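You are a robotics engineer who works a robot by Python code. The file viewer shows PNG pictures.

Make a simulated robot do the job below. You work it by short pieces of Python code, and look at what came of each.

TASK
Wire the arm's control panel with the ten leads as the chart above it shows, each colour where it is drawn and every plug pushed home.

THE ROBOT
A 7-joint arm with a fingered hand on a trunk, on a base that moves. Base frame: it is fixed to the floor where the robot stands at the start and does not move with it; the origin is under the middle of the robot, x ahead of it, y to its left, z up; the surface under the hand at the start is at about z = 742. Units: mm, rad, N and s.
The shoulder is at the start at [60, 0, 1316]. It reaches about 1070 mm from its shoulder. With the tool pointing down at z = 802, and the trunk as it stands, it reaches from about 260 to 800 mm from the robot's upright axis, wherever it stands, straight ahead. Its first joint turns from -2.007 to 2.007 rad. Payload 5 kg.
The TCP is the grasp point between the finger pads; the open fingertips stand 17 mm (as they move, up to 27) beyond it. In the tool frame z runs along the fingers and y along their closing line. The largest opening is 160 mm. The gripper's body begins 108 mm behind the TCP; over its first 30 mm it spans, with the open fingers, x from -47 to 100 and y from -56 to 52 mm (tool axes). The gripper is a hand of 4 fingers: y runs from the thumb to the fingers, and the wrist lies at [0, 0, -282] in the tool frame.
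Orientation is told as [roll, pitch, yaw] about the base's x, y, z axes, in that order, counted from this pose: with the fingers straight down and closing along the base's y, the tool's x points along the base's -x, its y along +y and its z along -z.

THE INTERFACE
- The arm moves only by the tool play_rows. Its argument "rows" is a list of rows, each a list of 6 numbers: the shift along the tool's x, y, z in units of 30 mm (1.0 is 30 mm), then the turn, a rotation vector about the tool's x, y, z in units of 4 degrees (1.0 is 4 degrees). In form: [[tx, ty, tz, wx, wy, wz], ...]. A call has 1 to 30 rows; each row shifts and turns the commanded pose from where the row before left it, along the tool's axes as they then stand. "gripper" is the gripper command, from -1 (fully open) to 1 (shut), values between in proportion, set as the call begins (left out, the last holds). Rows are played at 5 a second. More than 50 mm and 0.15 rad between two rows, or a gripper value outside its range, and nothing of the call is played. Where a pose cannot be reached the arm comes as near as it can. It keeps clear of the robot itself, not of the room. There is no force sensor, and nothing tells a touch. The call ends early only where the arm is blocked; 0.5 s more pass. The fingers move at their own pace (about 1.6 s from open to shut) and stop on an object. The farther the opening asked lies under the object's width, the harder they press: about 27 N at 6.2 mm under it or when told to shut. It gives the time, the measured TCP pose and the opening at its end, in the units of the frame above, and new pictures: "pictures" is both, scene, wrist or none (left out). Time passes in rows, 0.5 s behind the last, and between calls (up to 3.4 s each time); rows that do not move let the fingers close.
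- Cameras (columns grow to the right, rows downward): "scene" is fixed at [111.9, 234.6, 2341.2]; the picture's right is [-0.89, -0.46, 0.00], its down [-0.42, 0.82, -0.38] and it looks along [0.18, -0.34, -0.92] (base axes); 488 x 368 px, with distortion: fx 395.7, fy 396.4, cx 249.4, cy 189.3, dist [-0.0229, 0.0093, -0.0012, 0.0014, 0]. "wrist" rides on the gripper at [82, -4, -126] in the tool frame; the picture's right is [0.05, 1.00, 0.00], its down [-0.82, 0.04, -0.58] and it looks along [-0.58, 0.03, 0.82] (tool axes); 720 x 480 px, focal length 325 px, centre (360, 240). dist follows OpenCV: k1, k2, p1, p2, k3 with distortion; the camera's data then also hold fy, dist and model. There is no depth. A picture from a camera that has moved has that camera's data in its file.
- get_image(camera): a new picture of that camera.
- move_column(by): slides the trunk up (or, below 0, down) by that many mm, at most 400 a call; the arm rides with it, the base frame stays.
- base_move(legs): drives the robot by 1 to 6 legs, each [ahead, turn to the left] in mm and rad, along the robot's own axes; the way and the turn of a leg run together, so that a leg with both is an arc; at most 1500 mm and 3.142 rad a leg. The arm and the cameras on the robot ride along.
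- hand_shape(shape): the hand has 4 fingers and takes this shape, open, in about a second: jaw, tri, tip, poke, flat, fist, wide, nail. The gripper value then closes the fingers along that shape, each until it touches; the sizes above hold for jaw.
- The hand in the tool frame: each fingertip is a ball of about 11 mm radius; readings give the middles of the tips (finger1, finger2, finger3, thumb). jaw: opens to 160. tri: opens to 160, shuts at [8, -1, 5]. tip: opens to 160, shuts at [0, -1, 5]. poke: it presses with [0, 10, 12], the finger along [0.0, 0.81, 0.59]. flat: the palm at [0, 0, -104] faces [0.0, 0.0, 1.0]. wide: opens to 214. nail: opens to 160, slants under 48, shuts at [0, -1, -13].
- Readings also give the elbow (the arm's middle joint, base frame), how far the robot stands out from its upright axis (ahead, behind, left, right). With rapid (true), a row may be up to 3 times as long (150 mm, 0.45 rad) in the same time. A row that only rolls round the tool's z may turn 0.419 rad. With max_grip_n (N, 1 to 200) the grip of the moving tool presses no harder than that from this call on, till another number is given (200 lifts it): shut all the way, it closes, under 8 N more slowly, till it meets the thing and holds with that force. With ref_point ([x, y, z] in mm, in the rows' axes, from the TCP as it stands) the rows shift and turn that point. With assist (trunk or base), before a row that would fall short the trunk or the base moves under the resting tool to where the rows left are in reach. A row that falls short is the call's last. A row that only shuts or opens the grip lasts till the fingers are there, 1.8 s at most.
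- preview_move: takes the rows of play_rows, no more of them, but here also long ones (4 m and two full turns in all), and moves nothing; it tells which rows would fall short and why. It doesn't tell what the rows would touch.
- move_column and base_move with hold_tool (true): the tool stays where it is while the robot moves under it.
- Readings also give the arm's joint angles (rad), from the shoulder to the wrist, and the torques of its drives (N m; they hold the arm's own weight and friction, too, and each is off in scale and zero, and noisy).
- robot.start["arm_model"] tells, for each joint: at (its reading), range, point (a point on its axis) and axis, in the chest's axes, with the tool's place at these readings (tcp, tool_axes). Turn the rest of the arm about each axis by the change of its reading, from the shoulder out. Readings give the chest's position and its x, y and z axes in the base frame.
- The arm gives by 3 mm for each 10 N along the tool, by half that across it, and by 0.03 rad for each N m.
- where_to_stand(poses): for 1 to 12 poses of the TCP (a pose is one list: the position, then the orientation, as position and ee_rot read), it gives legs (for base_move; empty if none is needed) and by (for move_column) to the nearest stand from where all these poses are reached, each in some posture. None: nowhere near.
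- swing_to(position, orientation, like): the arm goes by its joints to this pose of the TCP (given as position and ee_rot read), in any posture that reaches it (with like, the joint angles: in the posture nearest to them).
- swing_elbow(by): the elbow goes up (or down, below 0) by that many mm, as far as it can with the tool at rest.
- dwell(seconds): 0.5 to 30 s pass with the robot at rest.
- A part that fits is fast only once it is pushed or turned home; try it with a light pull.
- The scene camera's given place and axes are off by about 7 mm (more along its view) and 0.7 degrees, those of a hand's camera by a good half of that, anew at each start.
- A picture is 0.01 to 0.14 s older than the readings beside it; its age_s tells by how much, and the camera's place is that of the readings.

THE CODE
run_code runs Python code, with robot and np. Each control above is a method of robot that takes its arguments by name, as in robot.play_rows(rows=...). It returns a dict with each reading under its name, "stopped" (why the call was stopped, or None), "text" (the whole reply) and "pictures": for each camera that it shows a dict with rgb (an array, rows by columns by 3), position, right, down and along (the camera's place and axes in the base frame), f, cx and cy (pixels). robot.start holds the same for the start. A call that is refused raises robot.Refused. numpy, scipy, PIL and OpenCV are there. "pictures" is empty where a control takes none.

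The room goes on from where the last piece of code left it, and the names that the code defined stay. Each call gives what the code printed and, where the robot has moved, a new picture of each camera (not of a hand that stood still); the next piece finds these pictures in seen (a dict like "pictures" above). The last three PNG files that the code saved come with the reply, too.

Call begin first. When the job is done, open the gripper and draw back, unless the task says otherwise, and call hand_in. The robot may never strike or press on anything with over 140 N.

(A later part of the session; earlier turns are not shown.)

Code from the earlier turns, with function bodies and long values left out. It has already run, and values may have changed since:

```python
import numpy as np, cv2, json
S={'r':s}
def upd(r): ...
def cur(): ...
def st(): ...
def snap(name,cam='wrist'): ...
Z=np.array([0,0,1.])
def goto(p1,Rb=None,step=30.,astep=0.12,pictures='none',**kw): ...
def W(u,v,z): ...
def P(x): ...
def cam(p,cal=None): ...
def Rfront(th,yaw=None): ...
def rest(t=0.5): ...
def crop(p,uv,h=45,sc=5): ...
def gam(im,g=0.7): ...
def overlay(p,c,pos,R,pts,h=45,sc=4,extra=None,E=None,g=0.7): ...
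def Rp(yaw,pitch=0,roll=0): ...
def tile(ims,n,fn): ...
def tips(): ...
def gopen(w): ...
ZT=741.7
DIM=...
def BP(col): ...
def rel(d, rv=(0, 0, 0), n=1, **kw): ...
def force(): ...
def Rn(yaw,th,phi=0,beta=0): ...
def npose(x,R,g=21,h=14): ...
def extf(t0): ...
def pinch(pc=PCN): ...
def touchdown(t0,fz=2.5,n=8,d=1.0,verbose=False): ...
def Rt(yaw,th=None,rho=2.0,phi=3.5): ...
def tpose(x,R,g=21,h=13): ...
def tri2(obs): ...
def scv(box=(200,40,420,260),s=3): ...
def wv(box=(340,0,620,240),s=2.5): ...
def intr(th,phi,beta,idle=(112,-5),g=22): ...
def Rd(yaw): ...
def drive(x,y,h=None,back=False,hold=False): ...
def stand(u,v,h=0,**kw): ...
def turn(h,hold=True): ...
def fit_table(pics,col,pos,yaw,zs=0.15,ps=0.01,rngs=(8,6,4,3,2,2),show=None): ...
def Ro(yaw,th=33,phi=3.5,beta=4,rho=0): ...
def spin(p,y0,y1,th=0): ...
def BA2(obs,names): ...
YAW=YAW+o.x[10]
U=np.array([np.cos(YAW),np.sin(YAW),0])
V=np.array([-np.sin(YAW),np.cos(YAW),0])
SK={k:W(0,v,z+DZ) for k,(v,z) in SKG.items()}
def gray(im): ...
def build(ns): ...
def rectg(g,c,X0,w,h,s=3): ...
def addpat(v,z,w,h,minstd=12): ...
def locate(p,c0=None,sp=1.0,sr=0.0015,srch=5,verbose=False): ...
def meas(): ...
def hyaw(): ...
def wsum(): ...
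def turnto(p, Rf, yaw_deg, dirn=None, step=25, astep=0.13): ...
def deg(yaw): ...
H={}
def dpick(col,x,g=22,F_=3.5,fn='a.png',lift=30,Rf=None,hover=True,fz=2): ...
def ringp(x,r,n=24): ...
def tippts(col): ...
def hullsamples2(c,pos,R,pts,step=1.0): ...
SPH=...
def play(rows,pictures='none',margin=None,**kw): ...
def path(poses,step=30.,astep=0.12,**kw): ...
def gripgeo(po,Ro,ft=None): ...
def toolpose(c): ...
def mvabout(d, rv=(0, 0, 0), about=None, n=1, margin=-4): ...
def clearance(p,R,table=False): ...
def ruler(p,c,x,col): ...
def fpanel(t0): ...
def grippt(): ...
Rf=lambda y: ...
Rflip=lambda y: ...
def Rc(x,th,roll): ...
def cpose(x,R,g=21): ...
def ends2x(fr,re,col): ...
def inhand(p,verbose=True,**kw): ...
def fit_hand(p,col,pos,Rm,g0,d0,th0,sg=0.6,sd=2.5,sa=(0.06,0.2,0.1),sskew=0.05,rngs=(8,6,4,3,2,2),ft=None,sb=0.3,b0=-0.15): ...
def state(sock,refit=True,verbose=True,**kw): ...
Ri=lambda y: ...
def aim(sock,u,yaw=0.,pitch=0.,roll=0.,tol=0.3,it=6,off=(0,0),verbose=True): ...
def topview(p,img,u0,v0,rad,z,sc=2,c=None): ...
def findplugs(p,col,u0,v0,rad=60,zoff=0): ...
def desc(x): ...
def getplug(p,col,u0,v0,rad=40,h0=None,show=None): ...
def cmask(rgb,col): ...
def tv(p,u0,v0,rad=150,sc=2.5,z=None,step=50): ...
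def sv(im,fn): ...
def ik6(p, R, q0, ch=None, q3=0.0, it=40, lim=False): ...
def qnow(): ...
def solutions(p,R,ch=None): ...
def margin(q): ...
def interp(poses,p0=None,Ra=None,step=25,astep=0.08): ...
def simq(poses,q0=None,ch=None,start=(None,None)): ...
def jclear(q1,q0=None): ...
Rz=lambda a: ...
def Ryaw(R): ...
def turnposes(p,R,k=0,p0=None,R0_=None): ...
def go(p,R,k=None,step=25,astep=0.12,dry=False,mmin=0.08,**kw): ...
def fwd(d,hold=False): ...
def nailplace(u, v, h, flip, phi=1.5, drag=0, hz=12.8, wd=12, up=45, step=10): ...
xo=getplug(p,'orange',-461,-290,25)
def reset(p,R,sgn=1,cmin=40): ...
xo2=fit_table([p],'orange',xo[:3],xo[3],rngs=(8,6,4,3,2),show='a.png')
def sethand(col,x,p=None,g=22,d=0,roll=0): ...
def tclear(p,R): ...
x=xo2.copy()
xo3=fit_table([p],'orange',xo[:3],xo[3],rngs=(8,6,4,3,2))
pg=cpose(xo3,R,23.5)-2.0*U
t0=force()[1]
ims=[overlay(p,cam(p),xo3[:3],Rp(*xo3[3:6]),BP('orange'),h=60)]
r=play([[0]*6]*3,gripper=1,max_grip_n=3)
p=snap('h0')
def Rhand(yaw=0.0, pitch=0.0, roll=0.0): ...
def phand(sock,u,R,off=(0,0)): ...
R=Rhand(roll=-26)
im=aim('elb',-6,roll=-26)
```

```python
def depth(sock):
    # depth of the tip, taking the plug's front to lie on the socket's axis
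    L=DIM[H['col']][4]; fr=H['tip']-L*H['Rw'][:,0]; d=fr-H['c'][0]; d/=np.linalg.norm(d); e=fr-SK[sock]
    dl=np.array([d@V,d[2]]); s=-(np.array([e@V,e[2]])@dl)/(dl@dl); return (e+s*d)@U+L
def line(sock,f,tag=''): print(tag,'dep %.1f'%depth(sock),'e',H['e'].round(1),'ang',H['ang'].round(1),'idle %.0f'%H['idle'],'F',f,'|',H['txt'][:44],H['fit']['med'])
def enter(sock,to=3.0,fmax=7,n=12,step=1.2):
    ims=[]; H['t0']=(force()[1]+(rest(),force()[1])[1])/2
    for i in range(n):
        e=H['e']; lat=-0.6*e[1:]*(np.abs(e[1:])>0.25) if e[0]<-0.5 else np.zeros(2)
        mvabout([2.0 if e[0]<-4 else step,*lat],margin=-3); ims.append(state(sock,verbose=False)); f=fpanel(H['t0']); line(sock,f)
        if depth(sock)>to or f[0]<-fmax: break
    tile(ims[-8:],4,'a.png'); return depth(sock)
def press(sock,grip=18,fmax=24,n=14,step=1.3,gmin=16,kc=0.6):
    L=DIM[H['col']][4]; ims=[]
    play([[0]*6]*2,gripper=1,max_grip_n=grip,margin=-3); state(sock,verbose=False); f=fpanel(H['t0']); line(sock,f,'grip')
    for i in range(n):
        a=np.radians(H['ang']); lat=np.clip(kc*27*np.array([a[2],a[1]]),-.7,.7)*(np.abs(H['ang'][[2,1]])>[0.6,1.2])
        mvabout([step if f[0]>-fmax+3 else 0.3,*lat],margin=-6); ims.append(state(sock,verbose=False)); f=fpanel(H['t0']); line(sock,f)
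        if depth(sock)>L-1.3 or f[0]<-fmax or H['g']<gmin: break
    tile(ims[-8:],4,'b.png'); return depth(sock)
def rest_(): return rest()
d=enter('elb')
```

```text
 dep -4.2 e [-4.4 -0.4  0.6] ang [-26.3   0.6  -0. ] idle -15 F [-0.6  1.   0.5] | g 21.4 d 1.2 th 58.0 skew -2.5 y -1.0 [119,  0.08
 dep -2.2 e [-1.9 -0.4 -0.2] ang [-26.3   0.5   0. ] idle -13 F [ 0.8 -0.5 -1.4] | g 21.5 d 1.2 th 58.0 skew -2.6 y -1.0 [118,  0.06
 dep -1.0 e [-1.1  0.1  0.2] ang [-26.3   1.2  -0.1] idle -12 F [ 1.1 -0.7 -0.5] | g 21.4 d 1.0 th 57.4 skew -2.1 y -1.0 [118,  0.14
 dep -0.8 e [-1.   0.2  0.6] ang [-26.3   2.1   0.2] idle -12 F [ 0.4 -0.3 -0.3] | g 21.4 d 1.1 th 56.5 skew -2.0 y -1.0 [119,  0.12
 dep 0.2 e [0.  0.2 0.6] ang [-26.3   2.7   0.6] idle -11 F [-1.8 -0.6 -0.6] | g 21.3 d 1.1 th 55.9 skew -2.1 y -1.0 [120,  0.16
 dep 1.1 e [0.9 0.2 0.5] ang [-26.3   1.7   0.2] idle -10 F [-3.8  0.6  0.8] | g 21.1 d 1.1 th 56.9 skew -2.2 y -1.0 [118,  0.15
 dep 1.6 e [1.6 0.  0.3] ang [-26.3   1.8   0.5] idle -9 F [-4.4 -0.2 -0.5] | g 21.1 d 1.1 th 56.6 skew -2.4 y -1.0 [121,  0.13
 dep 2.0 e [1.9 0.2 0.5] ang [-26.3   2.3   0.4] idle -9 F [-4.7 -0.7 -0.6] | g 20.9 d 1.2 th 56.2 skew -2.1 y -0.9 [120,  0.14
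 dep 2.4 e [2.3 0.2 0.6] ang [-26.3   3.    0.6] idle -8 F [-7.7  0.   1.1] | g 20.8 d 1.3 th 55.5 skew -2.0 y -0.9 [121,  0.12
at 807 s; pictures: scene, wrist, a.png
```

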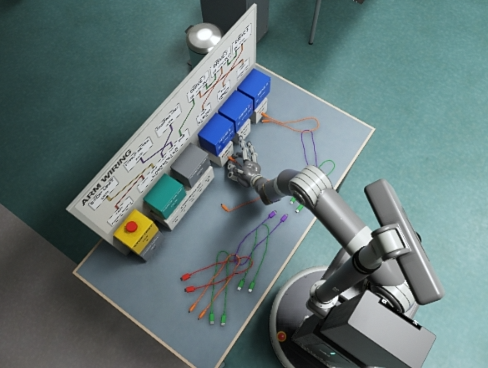

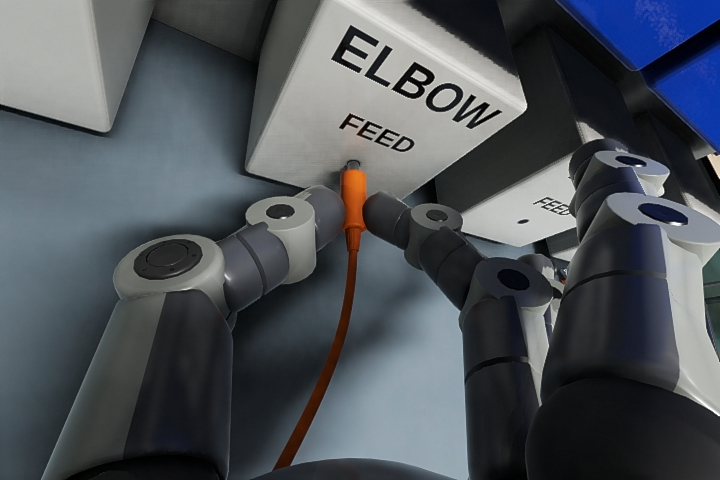

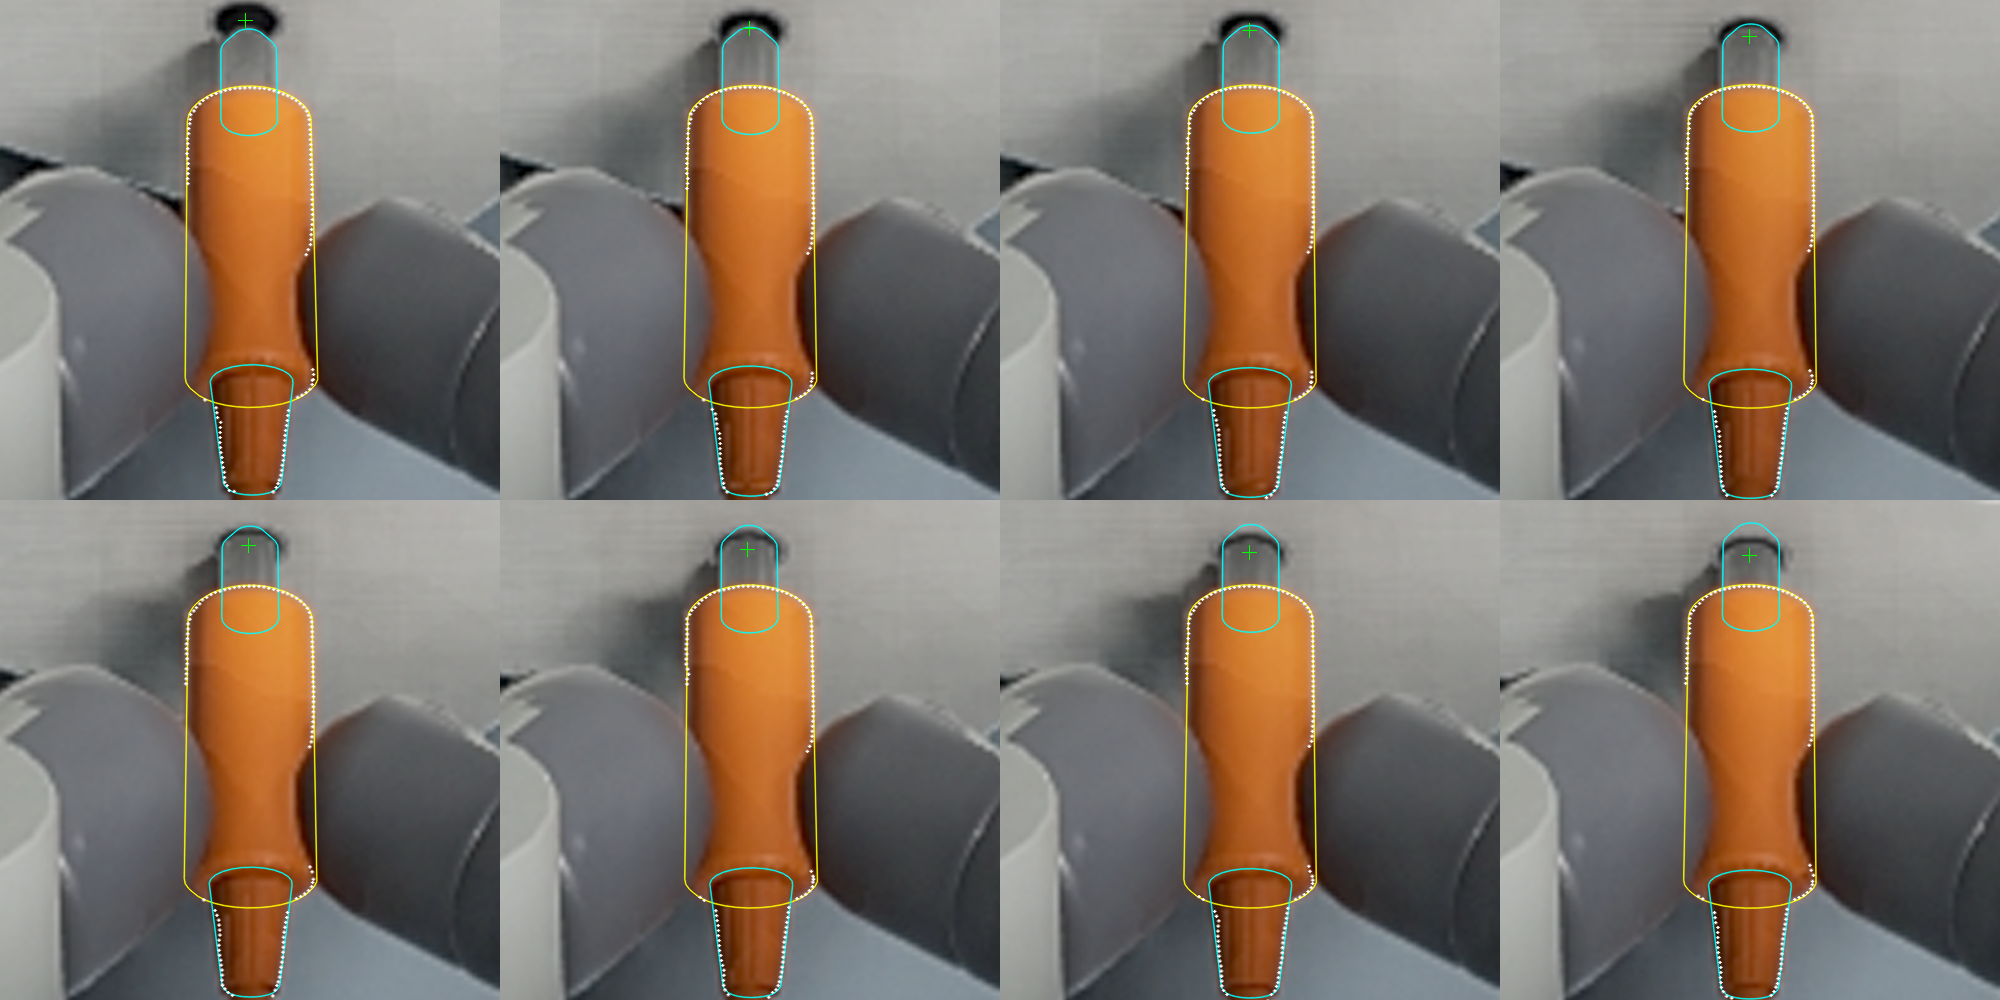

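```python
d=press('elb')
```

```text
grip dep 2.5 e [ 2.7 -0.1  0.1] ang [-26.2   2.8  -0.3] idle -6 F [-5.5 -0.2  0.1] | g 20.4 d 1.3 th 56.1 skew -1.3 y -1.1 [111,  0.12
 dep 2.6 e [ 2.7 -0.   0.2] ang [-26.2   2.7   0.2] idle -5 F [-5.8  0.4 -1.8] | g 20.3 d 1.3 th 55.9 skew -1.7 y -1.2 [112,  0.13
 dep 3.1 e [ 3.2 -0.   0.2] ang [-26.3   2.2   0.1] idle -5 F [-8.8  0.7 -0.8] | g 20.2 d 1.4 th 56.2 skew -1.8 y -1.2 [112,  0.11
 dep 4.1 e [4.  0.1 0.4] ang [-26.2   1.2   0.2] idle -4 F [-9.8  1.1 -1.5] | g 20.1 d 1.4 th 57.1 skew -2.4 y -1.2 [109,  0.11
 dep 4.3 e [4.2 0.  0.4] ang [-26.2   1.2   0.1] idle -3 F [-9.8  0.6 -1.9] | g 20.1 d 1.5 th 57.0 skew -2.2 y -1.2 [107,  0.09
 dep 4.4 e [ 4.4 -0.1  0.2] ang [-26.2   1.6  -0.2] idle -3 F [-14.4   1.9  -0.7] | g 20.1 d 1.4 th 56.8 skew -1.8 y -1.1 [109,  0.14
 dep 8.1 e [7.8 0.1 0.6] ang [-26.2   0.8  -0.4] idle 0 F [-10.1   0.9  -0.3] | g 20.2 d 1.6 th 57.6 skew -2.0 y -1.2 [108,  0.13
 dep 8.7 e [8.3 0.1 0.7] ang [-26.3   0.7  -0.4] idle 1 F [-13.4   1.6   0.9] | g 20.2 d 1.6 th 57.8 skew -2.0 y -1.2 [109,  0.11
at 811 s; pictures: scene, wrist, b.png
```

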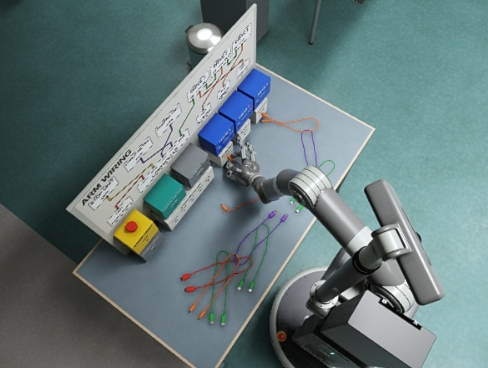

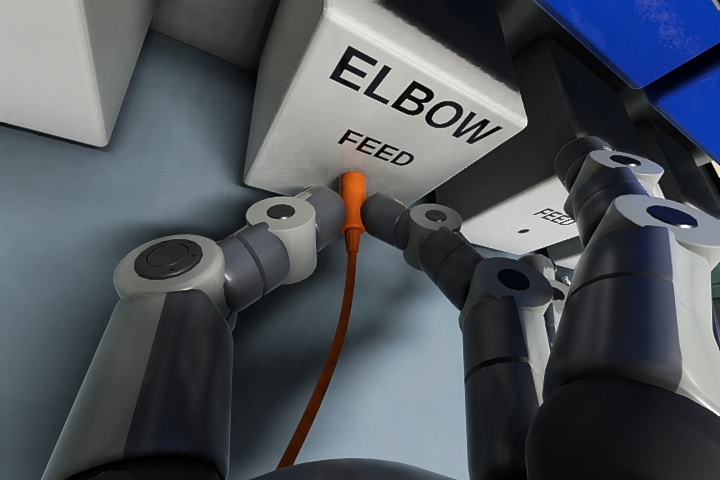

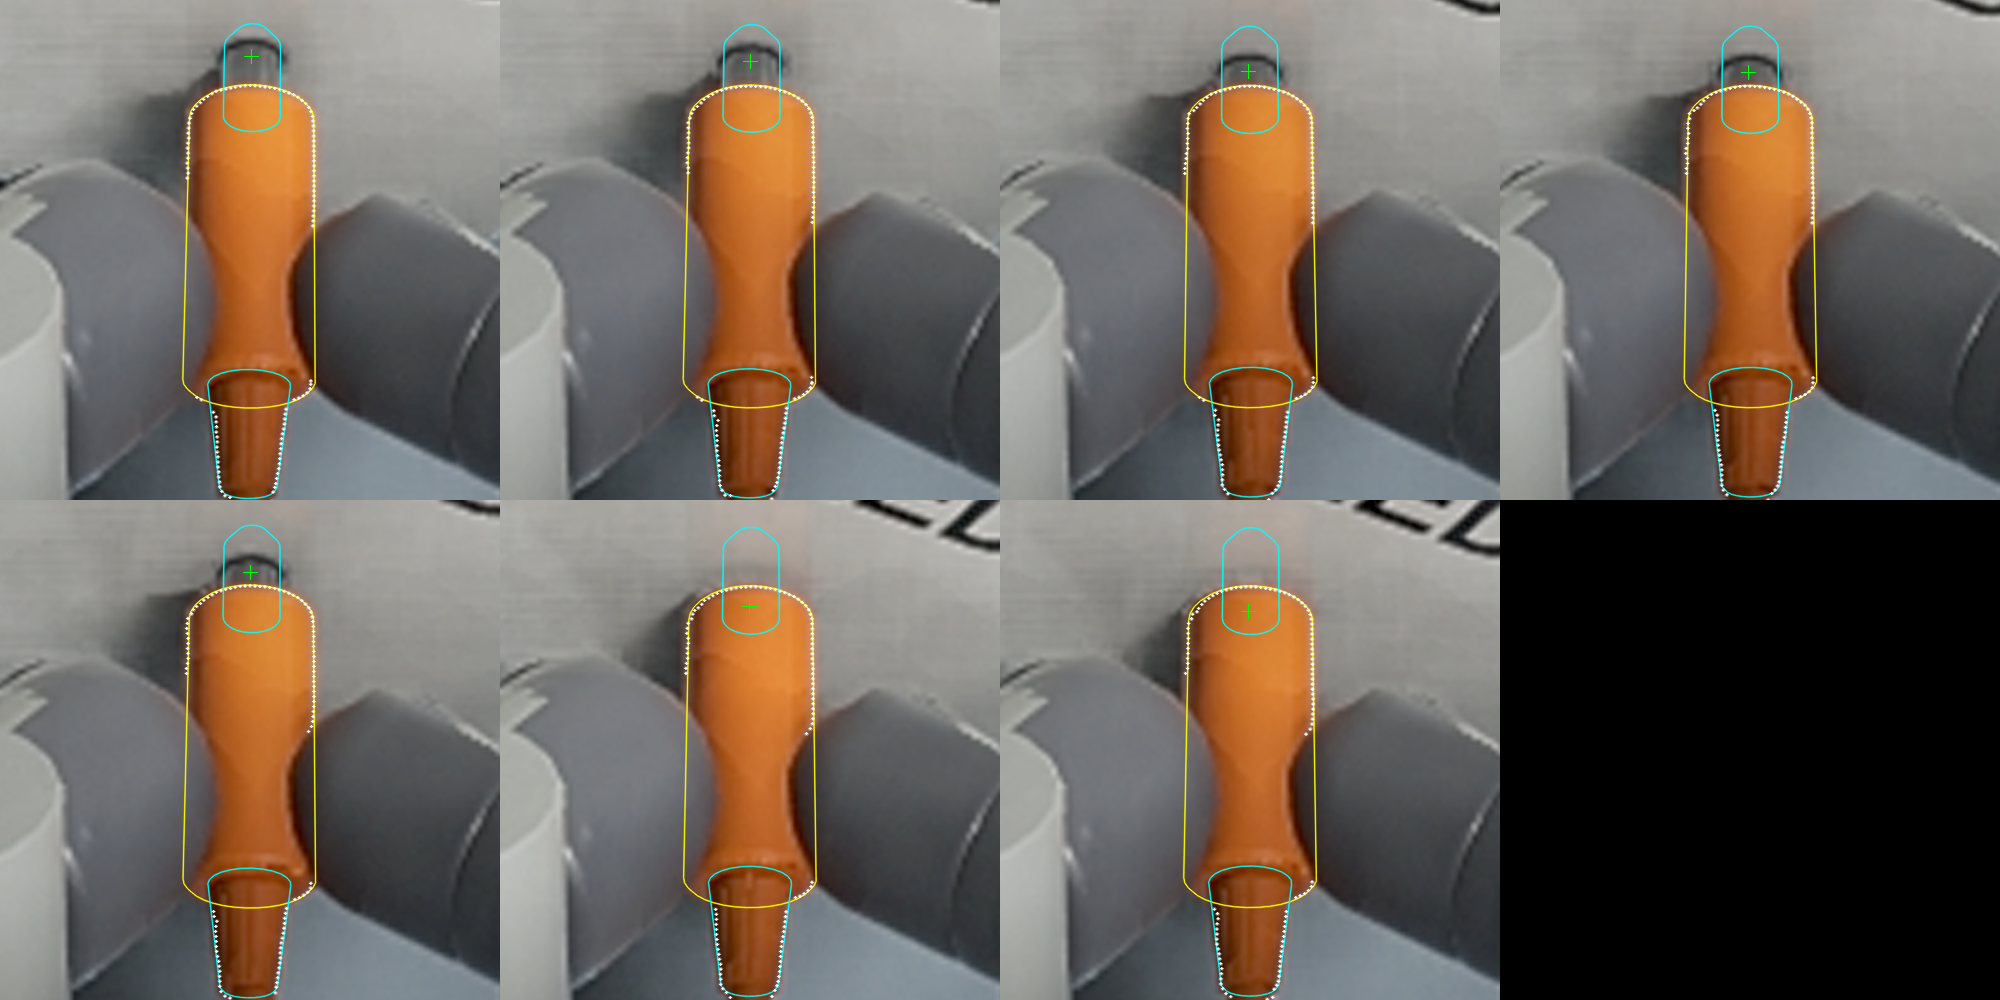

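```python
def finish(sock,fpush=17,pull=True,wd=None,back=(60,0,25)):
    f=fpanel(H['t0']); mv=0
    def stp(d,tag):
        mvabout([d,0,0],margin=-8); state(sock,verbose=False); f=fpanel(H['t0']); line(sock,f,tag); return f
    for i in range(5):
        f=stp(1.2,'push')
        if f[0]<-fpush: break
    d0=depth(sock)
    if pull:
        f=stp(0.45*f[0],'ease')
        for i in range(6):
            f=stp(-1.5,'pull')
            if f[0]>3.5 or depth(sock)<d0-1.2: break
        d1=depth(sock); f=stp(4,'re'); f=stp(3,'re'); f=stp(-2.5,'ease')
    else: d1=None; f=stp(0.4*f[0],'ease')
    print('home depth',round(d0,1),'under pull',d1)
    wd=DIM[H['col']][2] if wd is None else wd
    play([[0]*6],gripper=gopen(wd+12),margin=-8); R=cur()[1]
    upv=H['Rw'][:,2]
    goto(cur()[0]-U*12+upv*14,R,8,margin=-8); goto(cur()[0]-U*back[0]+V*back[1]+Z*back[2],R,15,margin=-8); rest()
DONE={'sh'}
finish('elb'); DONE.add('elb')
```

```text
push dep 8.7 e [8.4 0.1 0.5] ang [-26.3   0.7  -0.3] idle 1 F [-13.9   0.6   0.5] | g 20.1 d 1.6 th 57.7 skew -2.1 y -1.2 [109,  0.12
push dep 8.7 e [ 8.5 -0.1  0.3] ang [-26.3   0.3  -0.8] idle 1 F [-16.3   2.5   1.2] | g 20.1 d 1.6 th 58.2 skew -1.9 y -1.1 [107,  0.15
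push dep 8.8 e [8.5 0.2 0.7] ang [-26.3   1.4  -0.1] idle 1 F [-17.1   2.2   0.1] | g 19.8 d 1.7 th 56.9 skew -2.0 y -1.1 [108,  0.14
ease dep 8.8 e [8.5 0.  0.5] ang [-26.3  -0.2  -0.8] idle 1 F [-5.1  1.5 -0.1] | g 20.2 d 1.6 th 58.9 skew -2.1 y -1.2 [110,  0.09
pull dep 8.9 e [8.2 0.3 0.8] ang [-26.3  -0.6  -0.6] idle 1 F [-2.4  0.5  0.2] | g 20.4 d 1.5 th 59.2 skew -2.4 y -1.3 [115,  0.15
pull dep 8.8 e [8.2 0.2 0.6] ang [-26.3  -1.9  -1.2] idle 0 F [ 1.5 -0.1 -0.5] | g 20.7 d 1.4 th 60.7 skew -2.6 y -1.3 [113,  0.17
pull dep 8.9 e [8.2 0.3 0.8] ang [-26.3  -0.8  -0.8] idle 0 F [ 6.6 -0.3 -2.3] | g 20.7 d 1.4 th 59.6 skew -2.4 y -1.2 [110,  0.14
re dep 8.8 e [7.9 0.4 0.9] ang [-26.2  -1.5  -0.6] idle 0 F [ 0.8  0.2 -3.3] | g 20.9 d 1.3 th 59.9 skew -2.9 y -1.3 [112,  0.17
re dep 8.7 e [8.1 0.2 0.6] ang [-26.2  -1.9  -0.6] idle 1 F [-8.   1.1 -0.8] | g 20.5 d 1.5 th 60.2 skew -3.1 y -1.1 [108,  0.15
ease dep 8.8 e [8.2 0.2 0.5] ang [-26.2  -2.1  -0.3] idle 1 F [-0.6 -0.5 -3.8] | g 20.6 d 1.5 th 60.2 skew -3.5 y -1.1 [108,  0.15
home depth 8.8 under pull 8.862877293680343
at 820 s; pictures: scene, wrist
```

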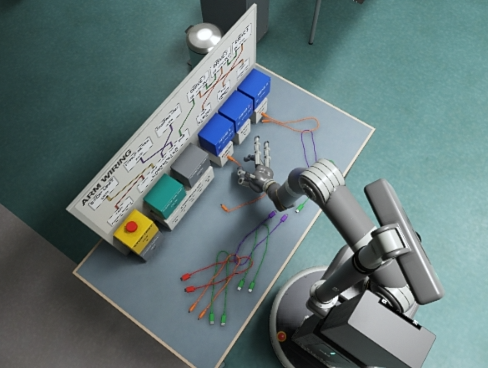

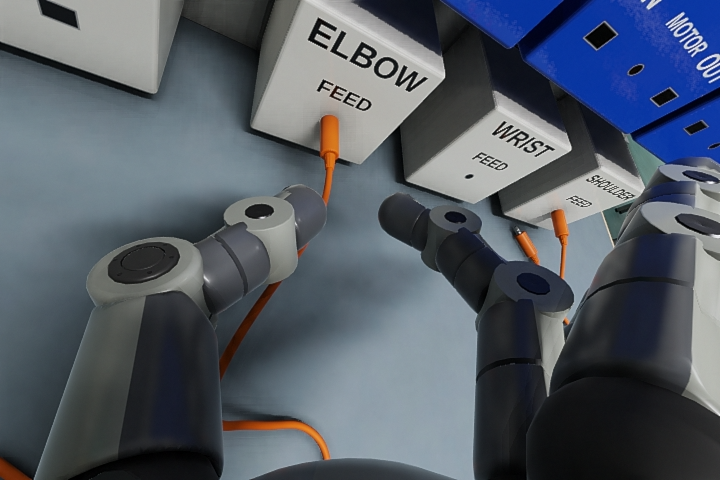

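```python
goto(W(-200,-100,930),Rfront(np.radians(50)),25)
fwd(-380); st()
fto=np.array([[30,124,-14.5],[0,24.9,5.4],[-30,123.8,-15],[0,-27.6,3.8]]); ftc=np.array([[30,112,-5],[0,18.9,5.7],[-30,112,-4.5],[0,-21.3,4.2]])
x=np.array([0,0,0,0,0,0.])
for th in (42,46,50,54,58):
    for roll in np.arange(4,-12,-.25):
        R=Rc(x,th,roll); h=fto@R[2]; h=h-h[3]+13
        if h[2]>11: break
    hc=ftc@R[2]; hc=hc-hc[3]+13
    print(th,roll,h.round(1),hc.round(1))
```

```text
base [-783.82  508.56] -90.6 None []
pos [430.6, 26.7, 931.2] rot [-0.003, 0.878, 3.014] open 24.7 q [-0.941, 0.59, 0.234, 2.236, -0.368, -0.611, 1.796] t 824.6
42 1.0 [50.9 13.3 11.1 13. ] [43.6 13.   3.1 13. ]
46 -0.25 [54.4 14.3 11.5 13. ] [47.2 13.8  3.7 13. ]
50 -1.25 [56.9 15.2 11.3 13. ] [50.  14.5  3.7 13. ]
54 -2.25 [59.3 16.  11.1 13. ] [52.6 15.1  3.8 13. ]
58 -3.5 [62.1 17.1 11.6 13. ] [55.6 16.   4.6 13. ]
at 825 s; pictures: scene, wrist
```

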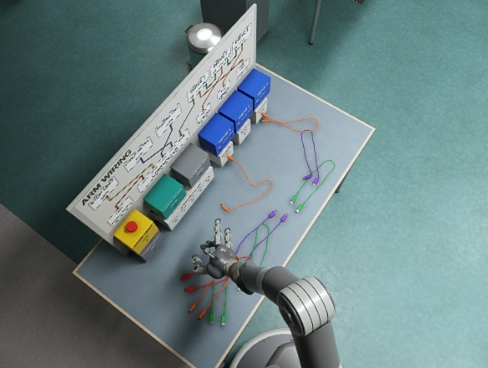

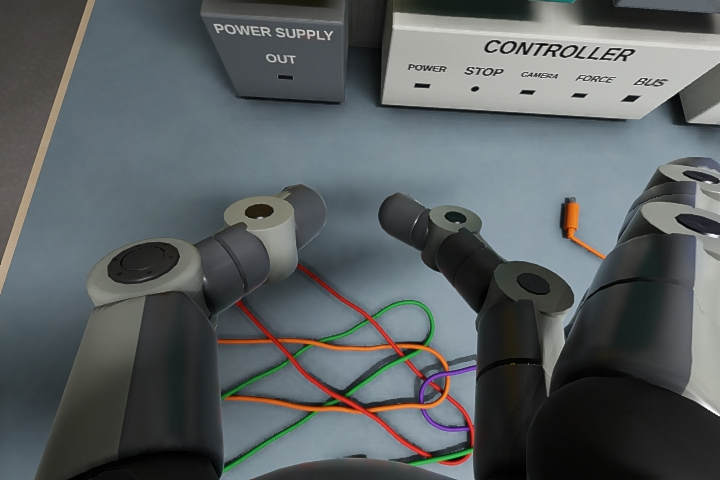

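```python
x=np.array([*W(-197.9,415.6,ZT+5.25),YAW+np.radians(45),0,0])
R=Rc(x,54,0.5)
play([[0]*6],gripper=gopen(32),max_grip_n=3)
go(tpose(x,R,23,13)+Z*45,R); rest(); p=snap('r0'); st()
x=getplug(p,'red',-198,416,15,show='a.png')
R=Rc(x,54,0.5); pg=tpose(x,R,23,13)
goto(pg+Z*14,R,10); rest(); t0=force()[1]
for dz in (8,5,3,1.5,0):
    goto(pg+Z*dz,R,3) if dz>4 else rel(-Z*(last-dz)); last=dz
    f=extf(t0); print(dz,(tips()[:,2]-ZT).round(1),S['r']['fingertips'][2],f.round(1))
    if f[2]>6: break
```

```text
pos [425.4, 143.5, 801.7] rot [0.046, 0.946, -2.495] open 32.5 q [-0.867, 1.009, 0.257, 1.998, -1.189, -0.819, 1.883] t 828.4
plug red P [-200.15  415.12  746.95] yaw 45.4 pitch,roll [0.01 0.01] bias -0.32 n 93 med 0.18
8 [59.2 20.6 11.5 20.9] [-30.0, 124.0, -14.6] [-0.2 -0.  -0.9]
5 [56.9 17.9  8.9 18. ] [-30.3, 124.8, -14.5] [ 0.7 -0.4  0.6]
3 [58.8 18.6 10.  17.9] [-30.8, 121.8, -13.8] [ 0.6 -2.8  2.7]
1.5 [56.6 16.1  8.  15.3] [-30.2, 124.2, -13.1] [-0.4 -0.1  5.1]
0 [56.5 16.   8.8 15.1] [-30.8, 124.4, -15.1] [-2.4  1.2  9.3]
at 834 s; pictures: scene, wrist, a.png
```

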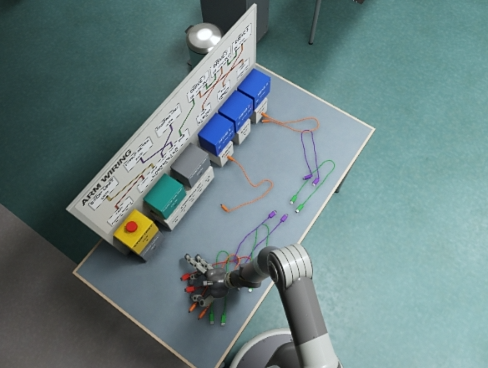

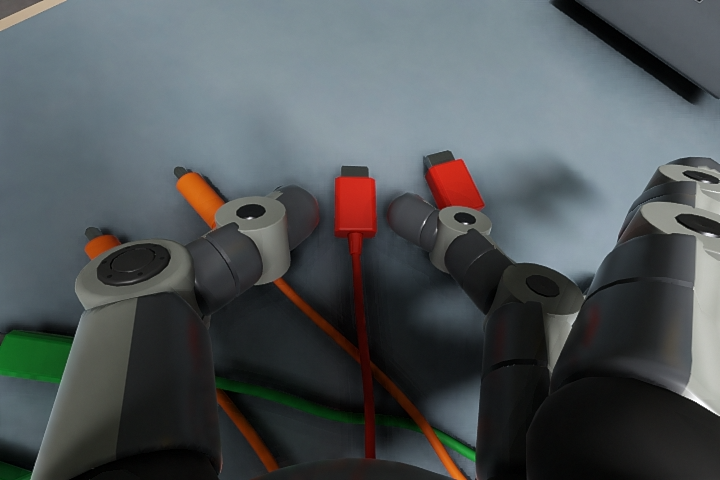

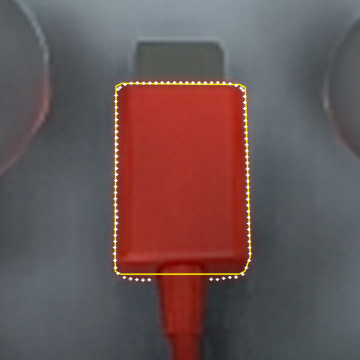

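```python
rel(Z*14,n=2)
def flatR(x,th=45,roll=0.,sk=-4):
    y=x.copy(); y[3]+=np.radians(sk); y[4]=0; return Rc(y,th,roll)
R=flatR(x); pg=tpose(x,R,24,13)
goto(pg+Z*12,R,10); rest(); p=snap('r0'); x=fit_table([p],'red',x[:3],x[3],rngs=(5,4,3,2,2)); R=flatR(x); pg=tpose(x,R,24,13)
goto(pg+Z*6,R,5); t0=force()[1]; goto(pg+Z*2,R,3)
for i in range(6):
    rel(-Z*1.0); f=extf(t0); print((tips()[:,2]-ZT).round(1),f.round(1))
    if f[2]>2.5: break
p=snap('r1'); ims=[overlay(p,cam(p),x[:3],Rp(*x[3:6]),BP('red'),h=60)]
sethand('red',x,p,24,7.5,0)
play([[0]*6],gripper=gopen(23),max_grip_n=3); ims.append(gam(crop(snap('e3'),(355,205),60,4)))
r=play([[0]*6]*2,gripper=1,max_grip_n=3); ims.append(gam(crop(snap('e3'),(355,205),60,4))); print(r['opening'],r['fingertips'],(tips()[:,2]-ZT).round(1),extf(t0).round(1))
rel(Z*20,n=4); rest(); p=snap('h0'); ims.append(gam(crop(p,(355,205),60,4))); print(S['r']['opening'],S['r']['fingertips'])
tile(ims,4,'a.png')
```

```text
plug red P [-200.07  414.62  746.95] yaw 45.5 pitch,roll [-0.03  0.  ] bias 0.03 n 114 med 0.2
[53.5 15.  11.7 15.1] [-2.8 -0.9  7.4]
25.9 [[30.1, 111.3, -4.2], [-0.1, 18.8, 5.3], [-29.7, 115.6, -8.4], [0.0, -26.1, 4.2]] [49.6 17.2 10.3 15.9] [-1.   0.1  6.8]
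0.3 [[30.3, 122.5, -14.1], [-0.5, 9.0, 7.3], [-29.7, 124.6, -14.8], [-0.3, -11.4, 4.3]]
at 848 s; pictures: scene, wrist, a.png
```

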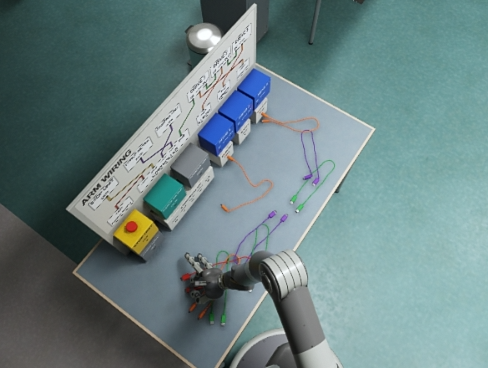

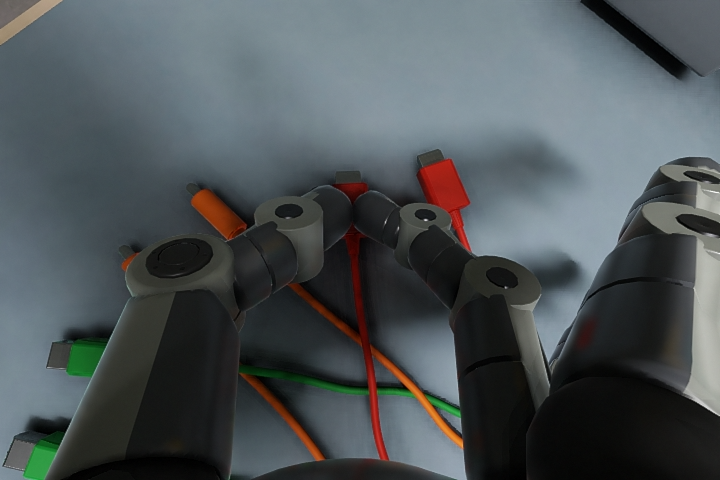

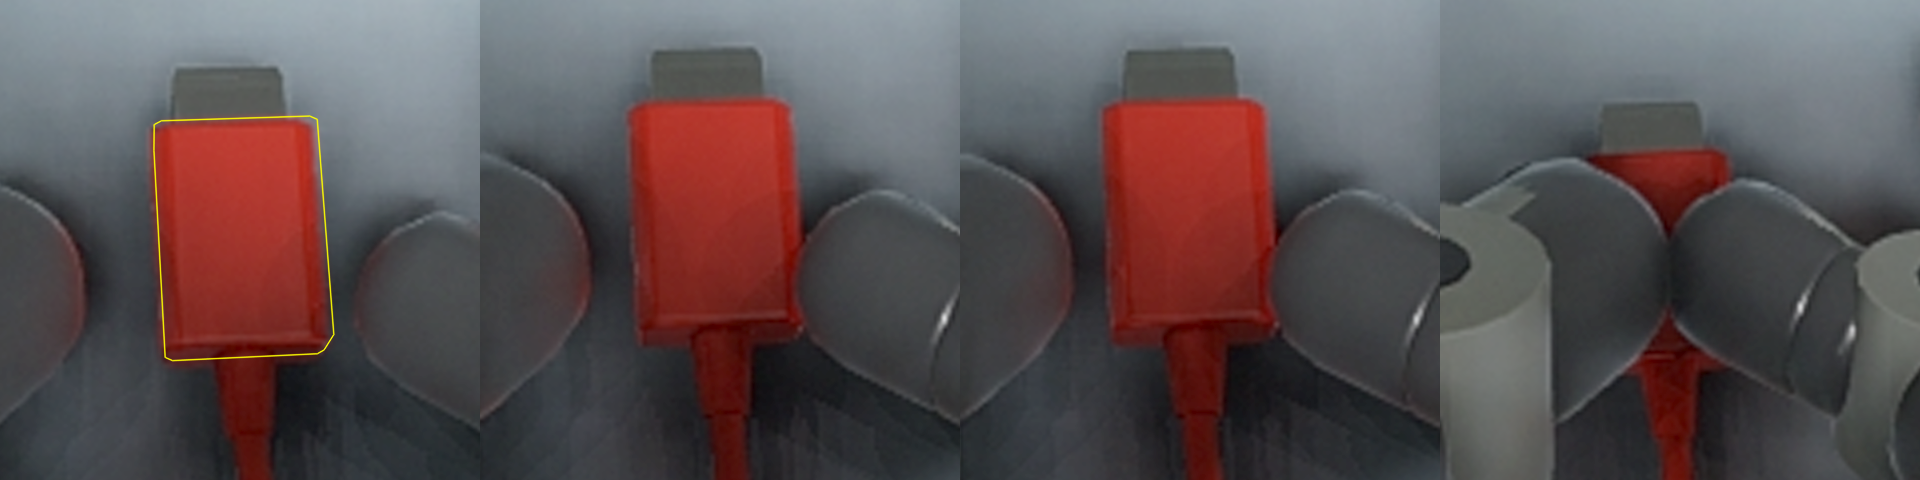

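```python
goto(cur()[0]+Z*120,cur()[1],25,gripper=gopen(24))
def npick(col,u,v,h,flip,phi=1.5,g=15,beta=0,grip=5,close=None,lift=25,fn='a.png',extra=10,rad=20,hover=True):
    wd=DIM[col][2]; x=np.array([*W(u,v,ZT+DIM[col][3]/2),YAW+np.radians(h),0,0]); ims=[]
    Rf=lambda x:Rn(x[3]+np.pi*flip+np.radians(beta),0,np.radians(phi)); R=Rf(x)
    if S['r']['shape']!='nail': upd(robot.hand_shape(shape='nail'))
    play([[0]*6]*2,gripper=gopen(wd+extra),max_grip_n=grip)
    if hover:
        pv=npose(x,R,g,15)+Z*50-R[:,0]*0
        go(pv+Z*40,R); goto(pv,R); rest(); p=snap('np'); x=getplug(p,col,u,v,rad,h); R=Rf(x)
    goto(npose(x,R,g,15)+Z*16,R,15); rest(); p=snap('np'); x=fit_table([p],col,x[:3],x[3],rngs=(4,3,2,2)); R=Rf(x)
    ims.append(overlay(p,cam(p),x[:3],Rp(*x[3:6]),BP(col),h=60))
    pg=npose(x,R,g,15); goto(pg+Z*4,R,6); t0=force()[1]; goto(pg+Z*1,R,2)
    ok=touchdown(t0,fz=2.2,n=6); print('down',ok,(tips()[:,2]-ZT).round(1),extf(t0).round(1))
    ims.append(gam(crop(snap('np1'),(355,215),60,4)))
    close=(2.5 if DIM[col][0]=='cyl' else wd-8) if close is None else close
    up=[float(v) for v in cur()[1].T@Z*lift/5/30]+[0,0,0]
    r=play([[0]*6]*3+[up]*5,gripper=gopen(close))
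    print('held',r['opening'],r['fingertips']); ims.append(gam(crop(snap('np2'),(355,215),60,4)))
    tile(ims,3,fn); H['nail']=dict(flip=flip,phi=phi,beta=beta,col=col,g=g); return x
R=Rn(YAW+np.radians(90),0,np.radians(5))
go(W(-300,440,950),R,dry=True)
print(np.round(solutions(W(-258,456,800),R),2))
```

```text
0 -129 {'q': array([-1.55,  0.48,  0.01,  1.92,  3.39, -0.97,  0.24]), 'margin': np.float64(-0.53), 'q6min': np.float64(0.15), 'err': np.float64(0.001)}
1 231 {'q': array([-1.56,  0.48,  0.  ,  1.92, -2.89, -0.97,  0.24]), 'margin': np.float64(-0.06), 'q6min': np.float64(0.63), 'err': np.float64(0.001)}
[[-1.59  0.83  0.    1.76 -0.19  0.73  2.96]
 [-1.59  0.84  0.    1.76 -2.95 -0.73  0.2 ]]
at 849 s; pictures: scene, wrist
```

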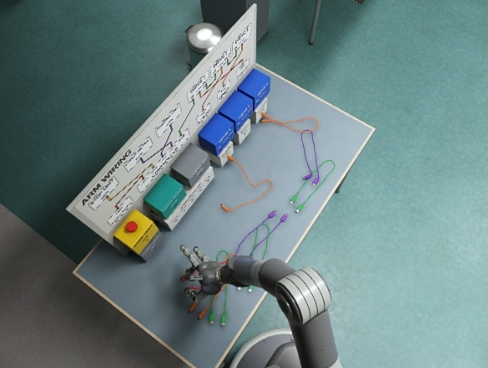

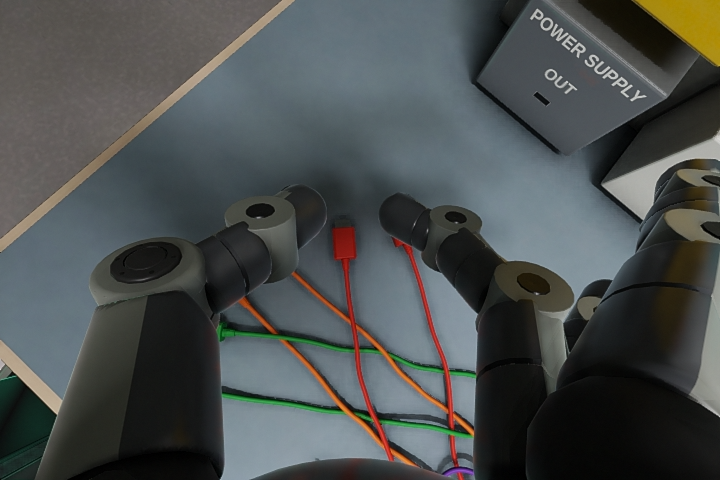

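```python
goto(W(-330,300,1020),Rfront(np.radians(45),YAW+np.radians(20)))
fwd(-190)
reset(W(-320,460,1000),R,1)
x=npick('orange',-258.2,470.8,90,False,phi=4,g=14,grip=5)
```

```text
base [-779.95  535.  ] -90.9 stopped in leg 1: the robot was blocked (the scanner: something stands in the base's way); the commanded pose is now the measured one []
to [-1.56  0.36  0.    1.95 -0.29  1.08  2.83] clear (np.float64(214.0), array([-329.,  240.,  993.]), array([-255.,  460., 1021.]))
pos [332.5, 218.1, 999.0] rot [0.092, 0.001, 1.438] open 23.4 q [-1.529, 0.36, 0.035, 1.948, -0.312, 1.086, 2.841] t 857.5
[(0, {'q': array([-1.54,  0.76,  0.02,  1.79, -0.22,  0.76,  2.93]), 'margin': np.float64(0.07), 'q6min': np.float64(0.76), 'err': np.float64(0.0)})]
Traceback (most recent call last):
  File "code125", line 4, in <module>
    x=npick('orange',-258.2,470.8,90,False,phi=4,g=14,grip=5)
  File "code124", line 10, in npick
    go(pv+Z*40,R); goto(pv,R); rest(); p=snap('np'); x=getplug(p,col,u,v,rad,h); R=Rf(x)
    ~~^^^^^^^^^^^
  File "code105", line 18, in go
    if not ok: print([(round(np.degrees(t[1])),t[2]) for t in c]); raise RuntimeError('no way')
                                                                   ^^^^^^^^^^^^^^^^^^^^^^^^^^^^
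RuntimeError: no way
at 861 s; pictures: scene, wrist
```

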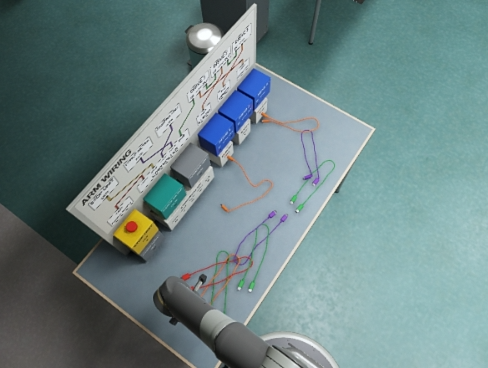

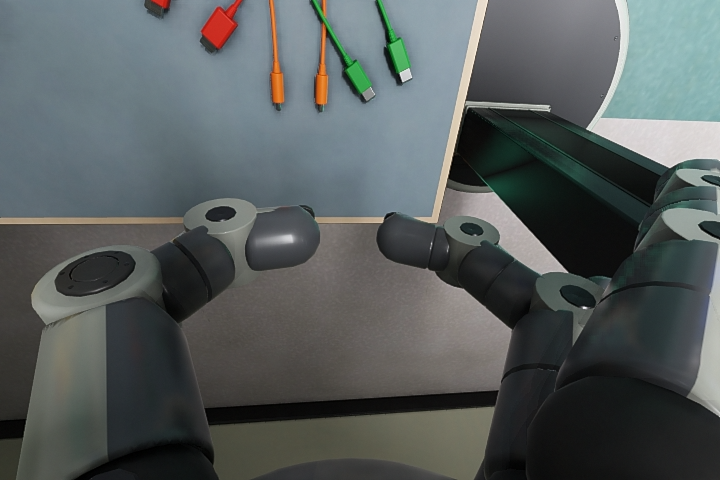

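```python
x=npick('orange',-258.2,470.8,90,False,phi=4,g=14,grip=5,beta=5)
```

```text
plug orange P [-260.36  470.19  747.7 ] yaw 88.4 pitch,roll [ 0.01 -0.  ] bias -0.44 n 76 med 0.07
plug orange P [-260.01  467.65  747.7 ] yaw 88.4 pitch,roll [ 0. -0.] bias -0.2 n 93 med 0.08
down True [24.8 14.8 25.5 13.3] [-0.4  0.1  5.6]
held 4.9 [[30.5, 100.3, 0.8], [-0.5, 11.9, -12.1], [-29.6, 99.4, 1.9], [0.8, -16.2, -13.8]]
at 874 s; pictures: scene, wrist, a.png
```

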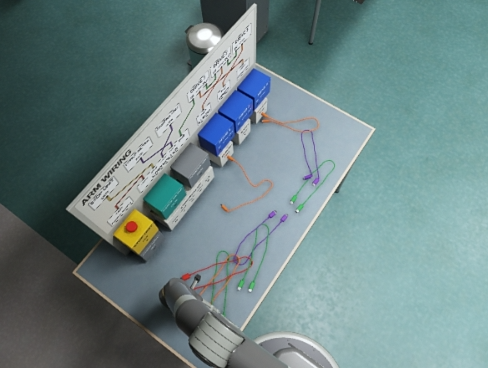

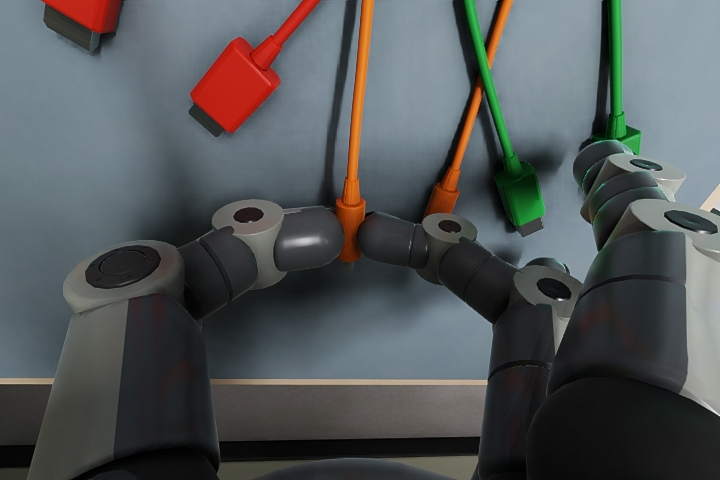

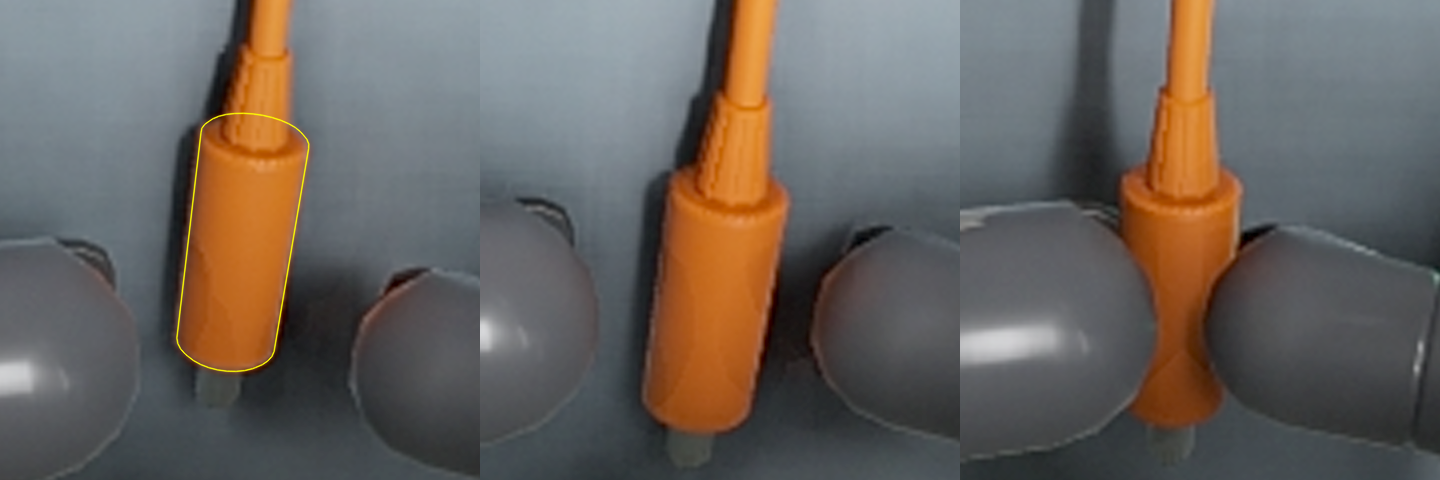

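```python
ims=[]
Rq=lambda h:Rn(YAW+np.radians(h),0,np.radians(2))
for pt,h in [((-255,440,860),97),((-250,350,970),110),((-240,260,1080),140),((-230,200,1200),180)]:
    go(W(*pt),Rq(h),step=12); ims.append(scv((150,170,330,350),4))
tile(ims,2,'a.png'); st()
```

```text
pos [388.0, -51.7, 1199.7] rot [0.038, -0.003, 3.011] open 4.6 q [-1.098, 0.501, 0.072, 1.187, -0.602, 1.733, 0.625] t 884.6
at 885 s; pictures: scene, wrist, a.png
```

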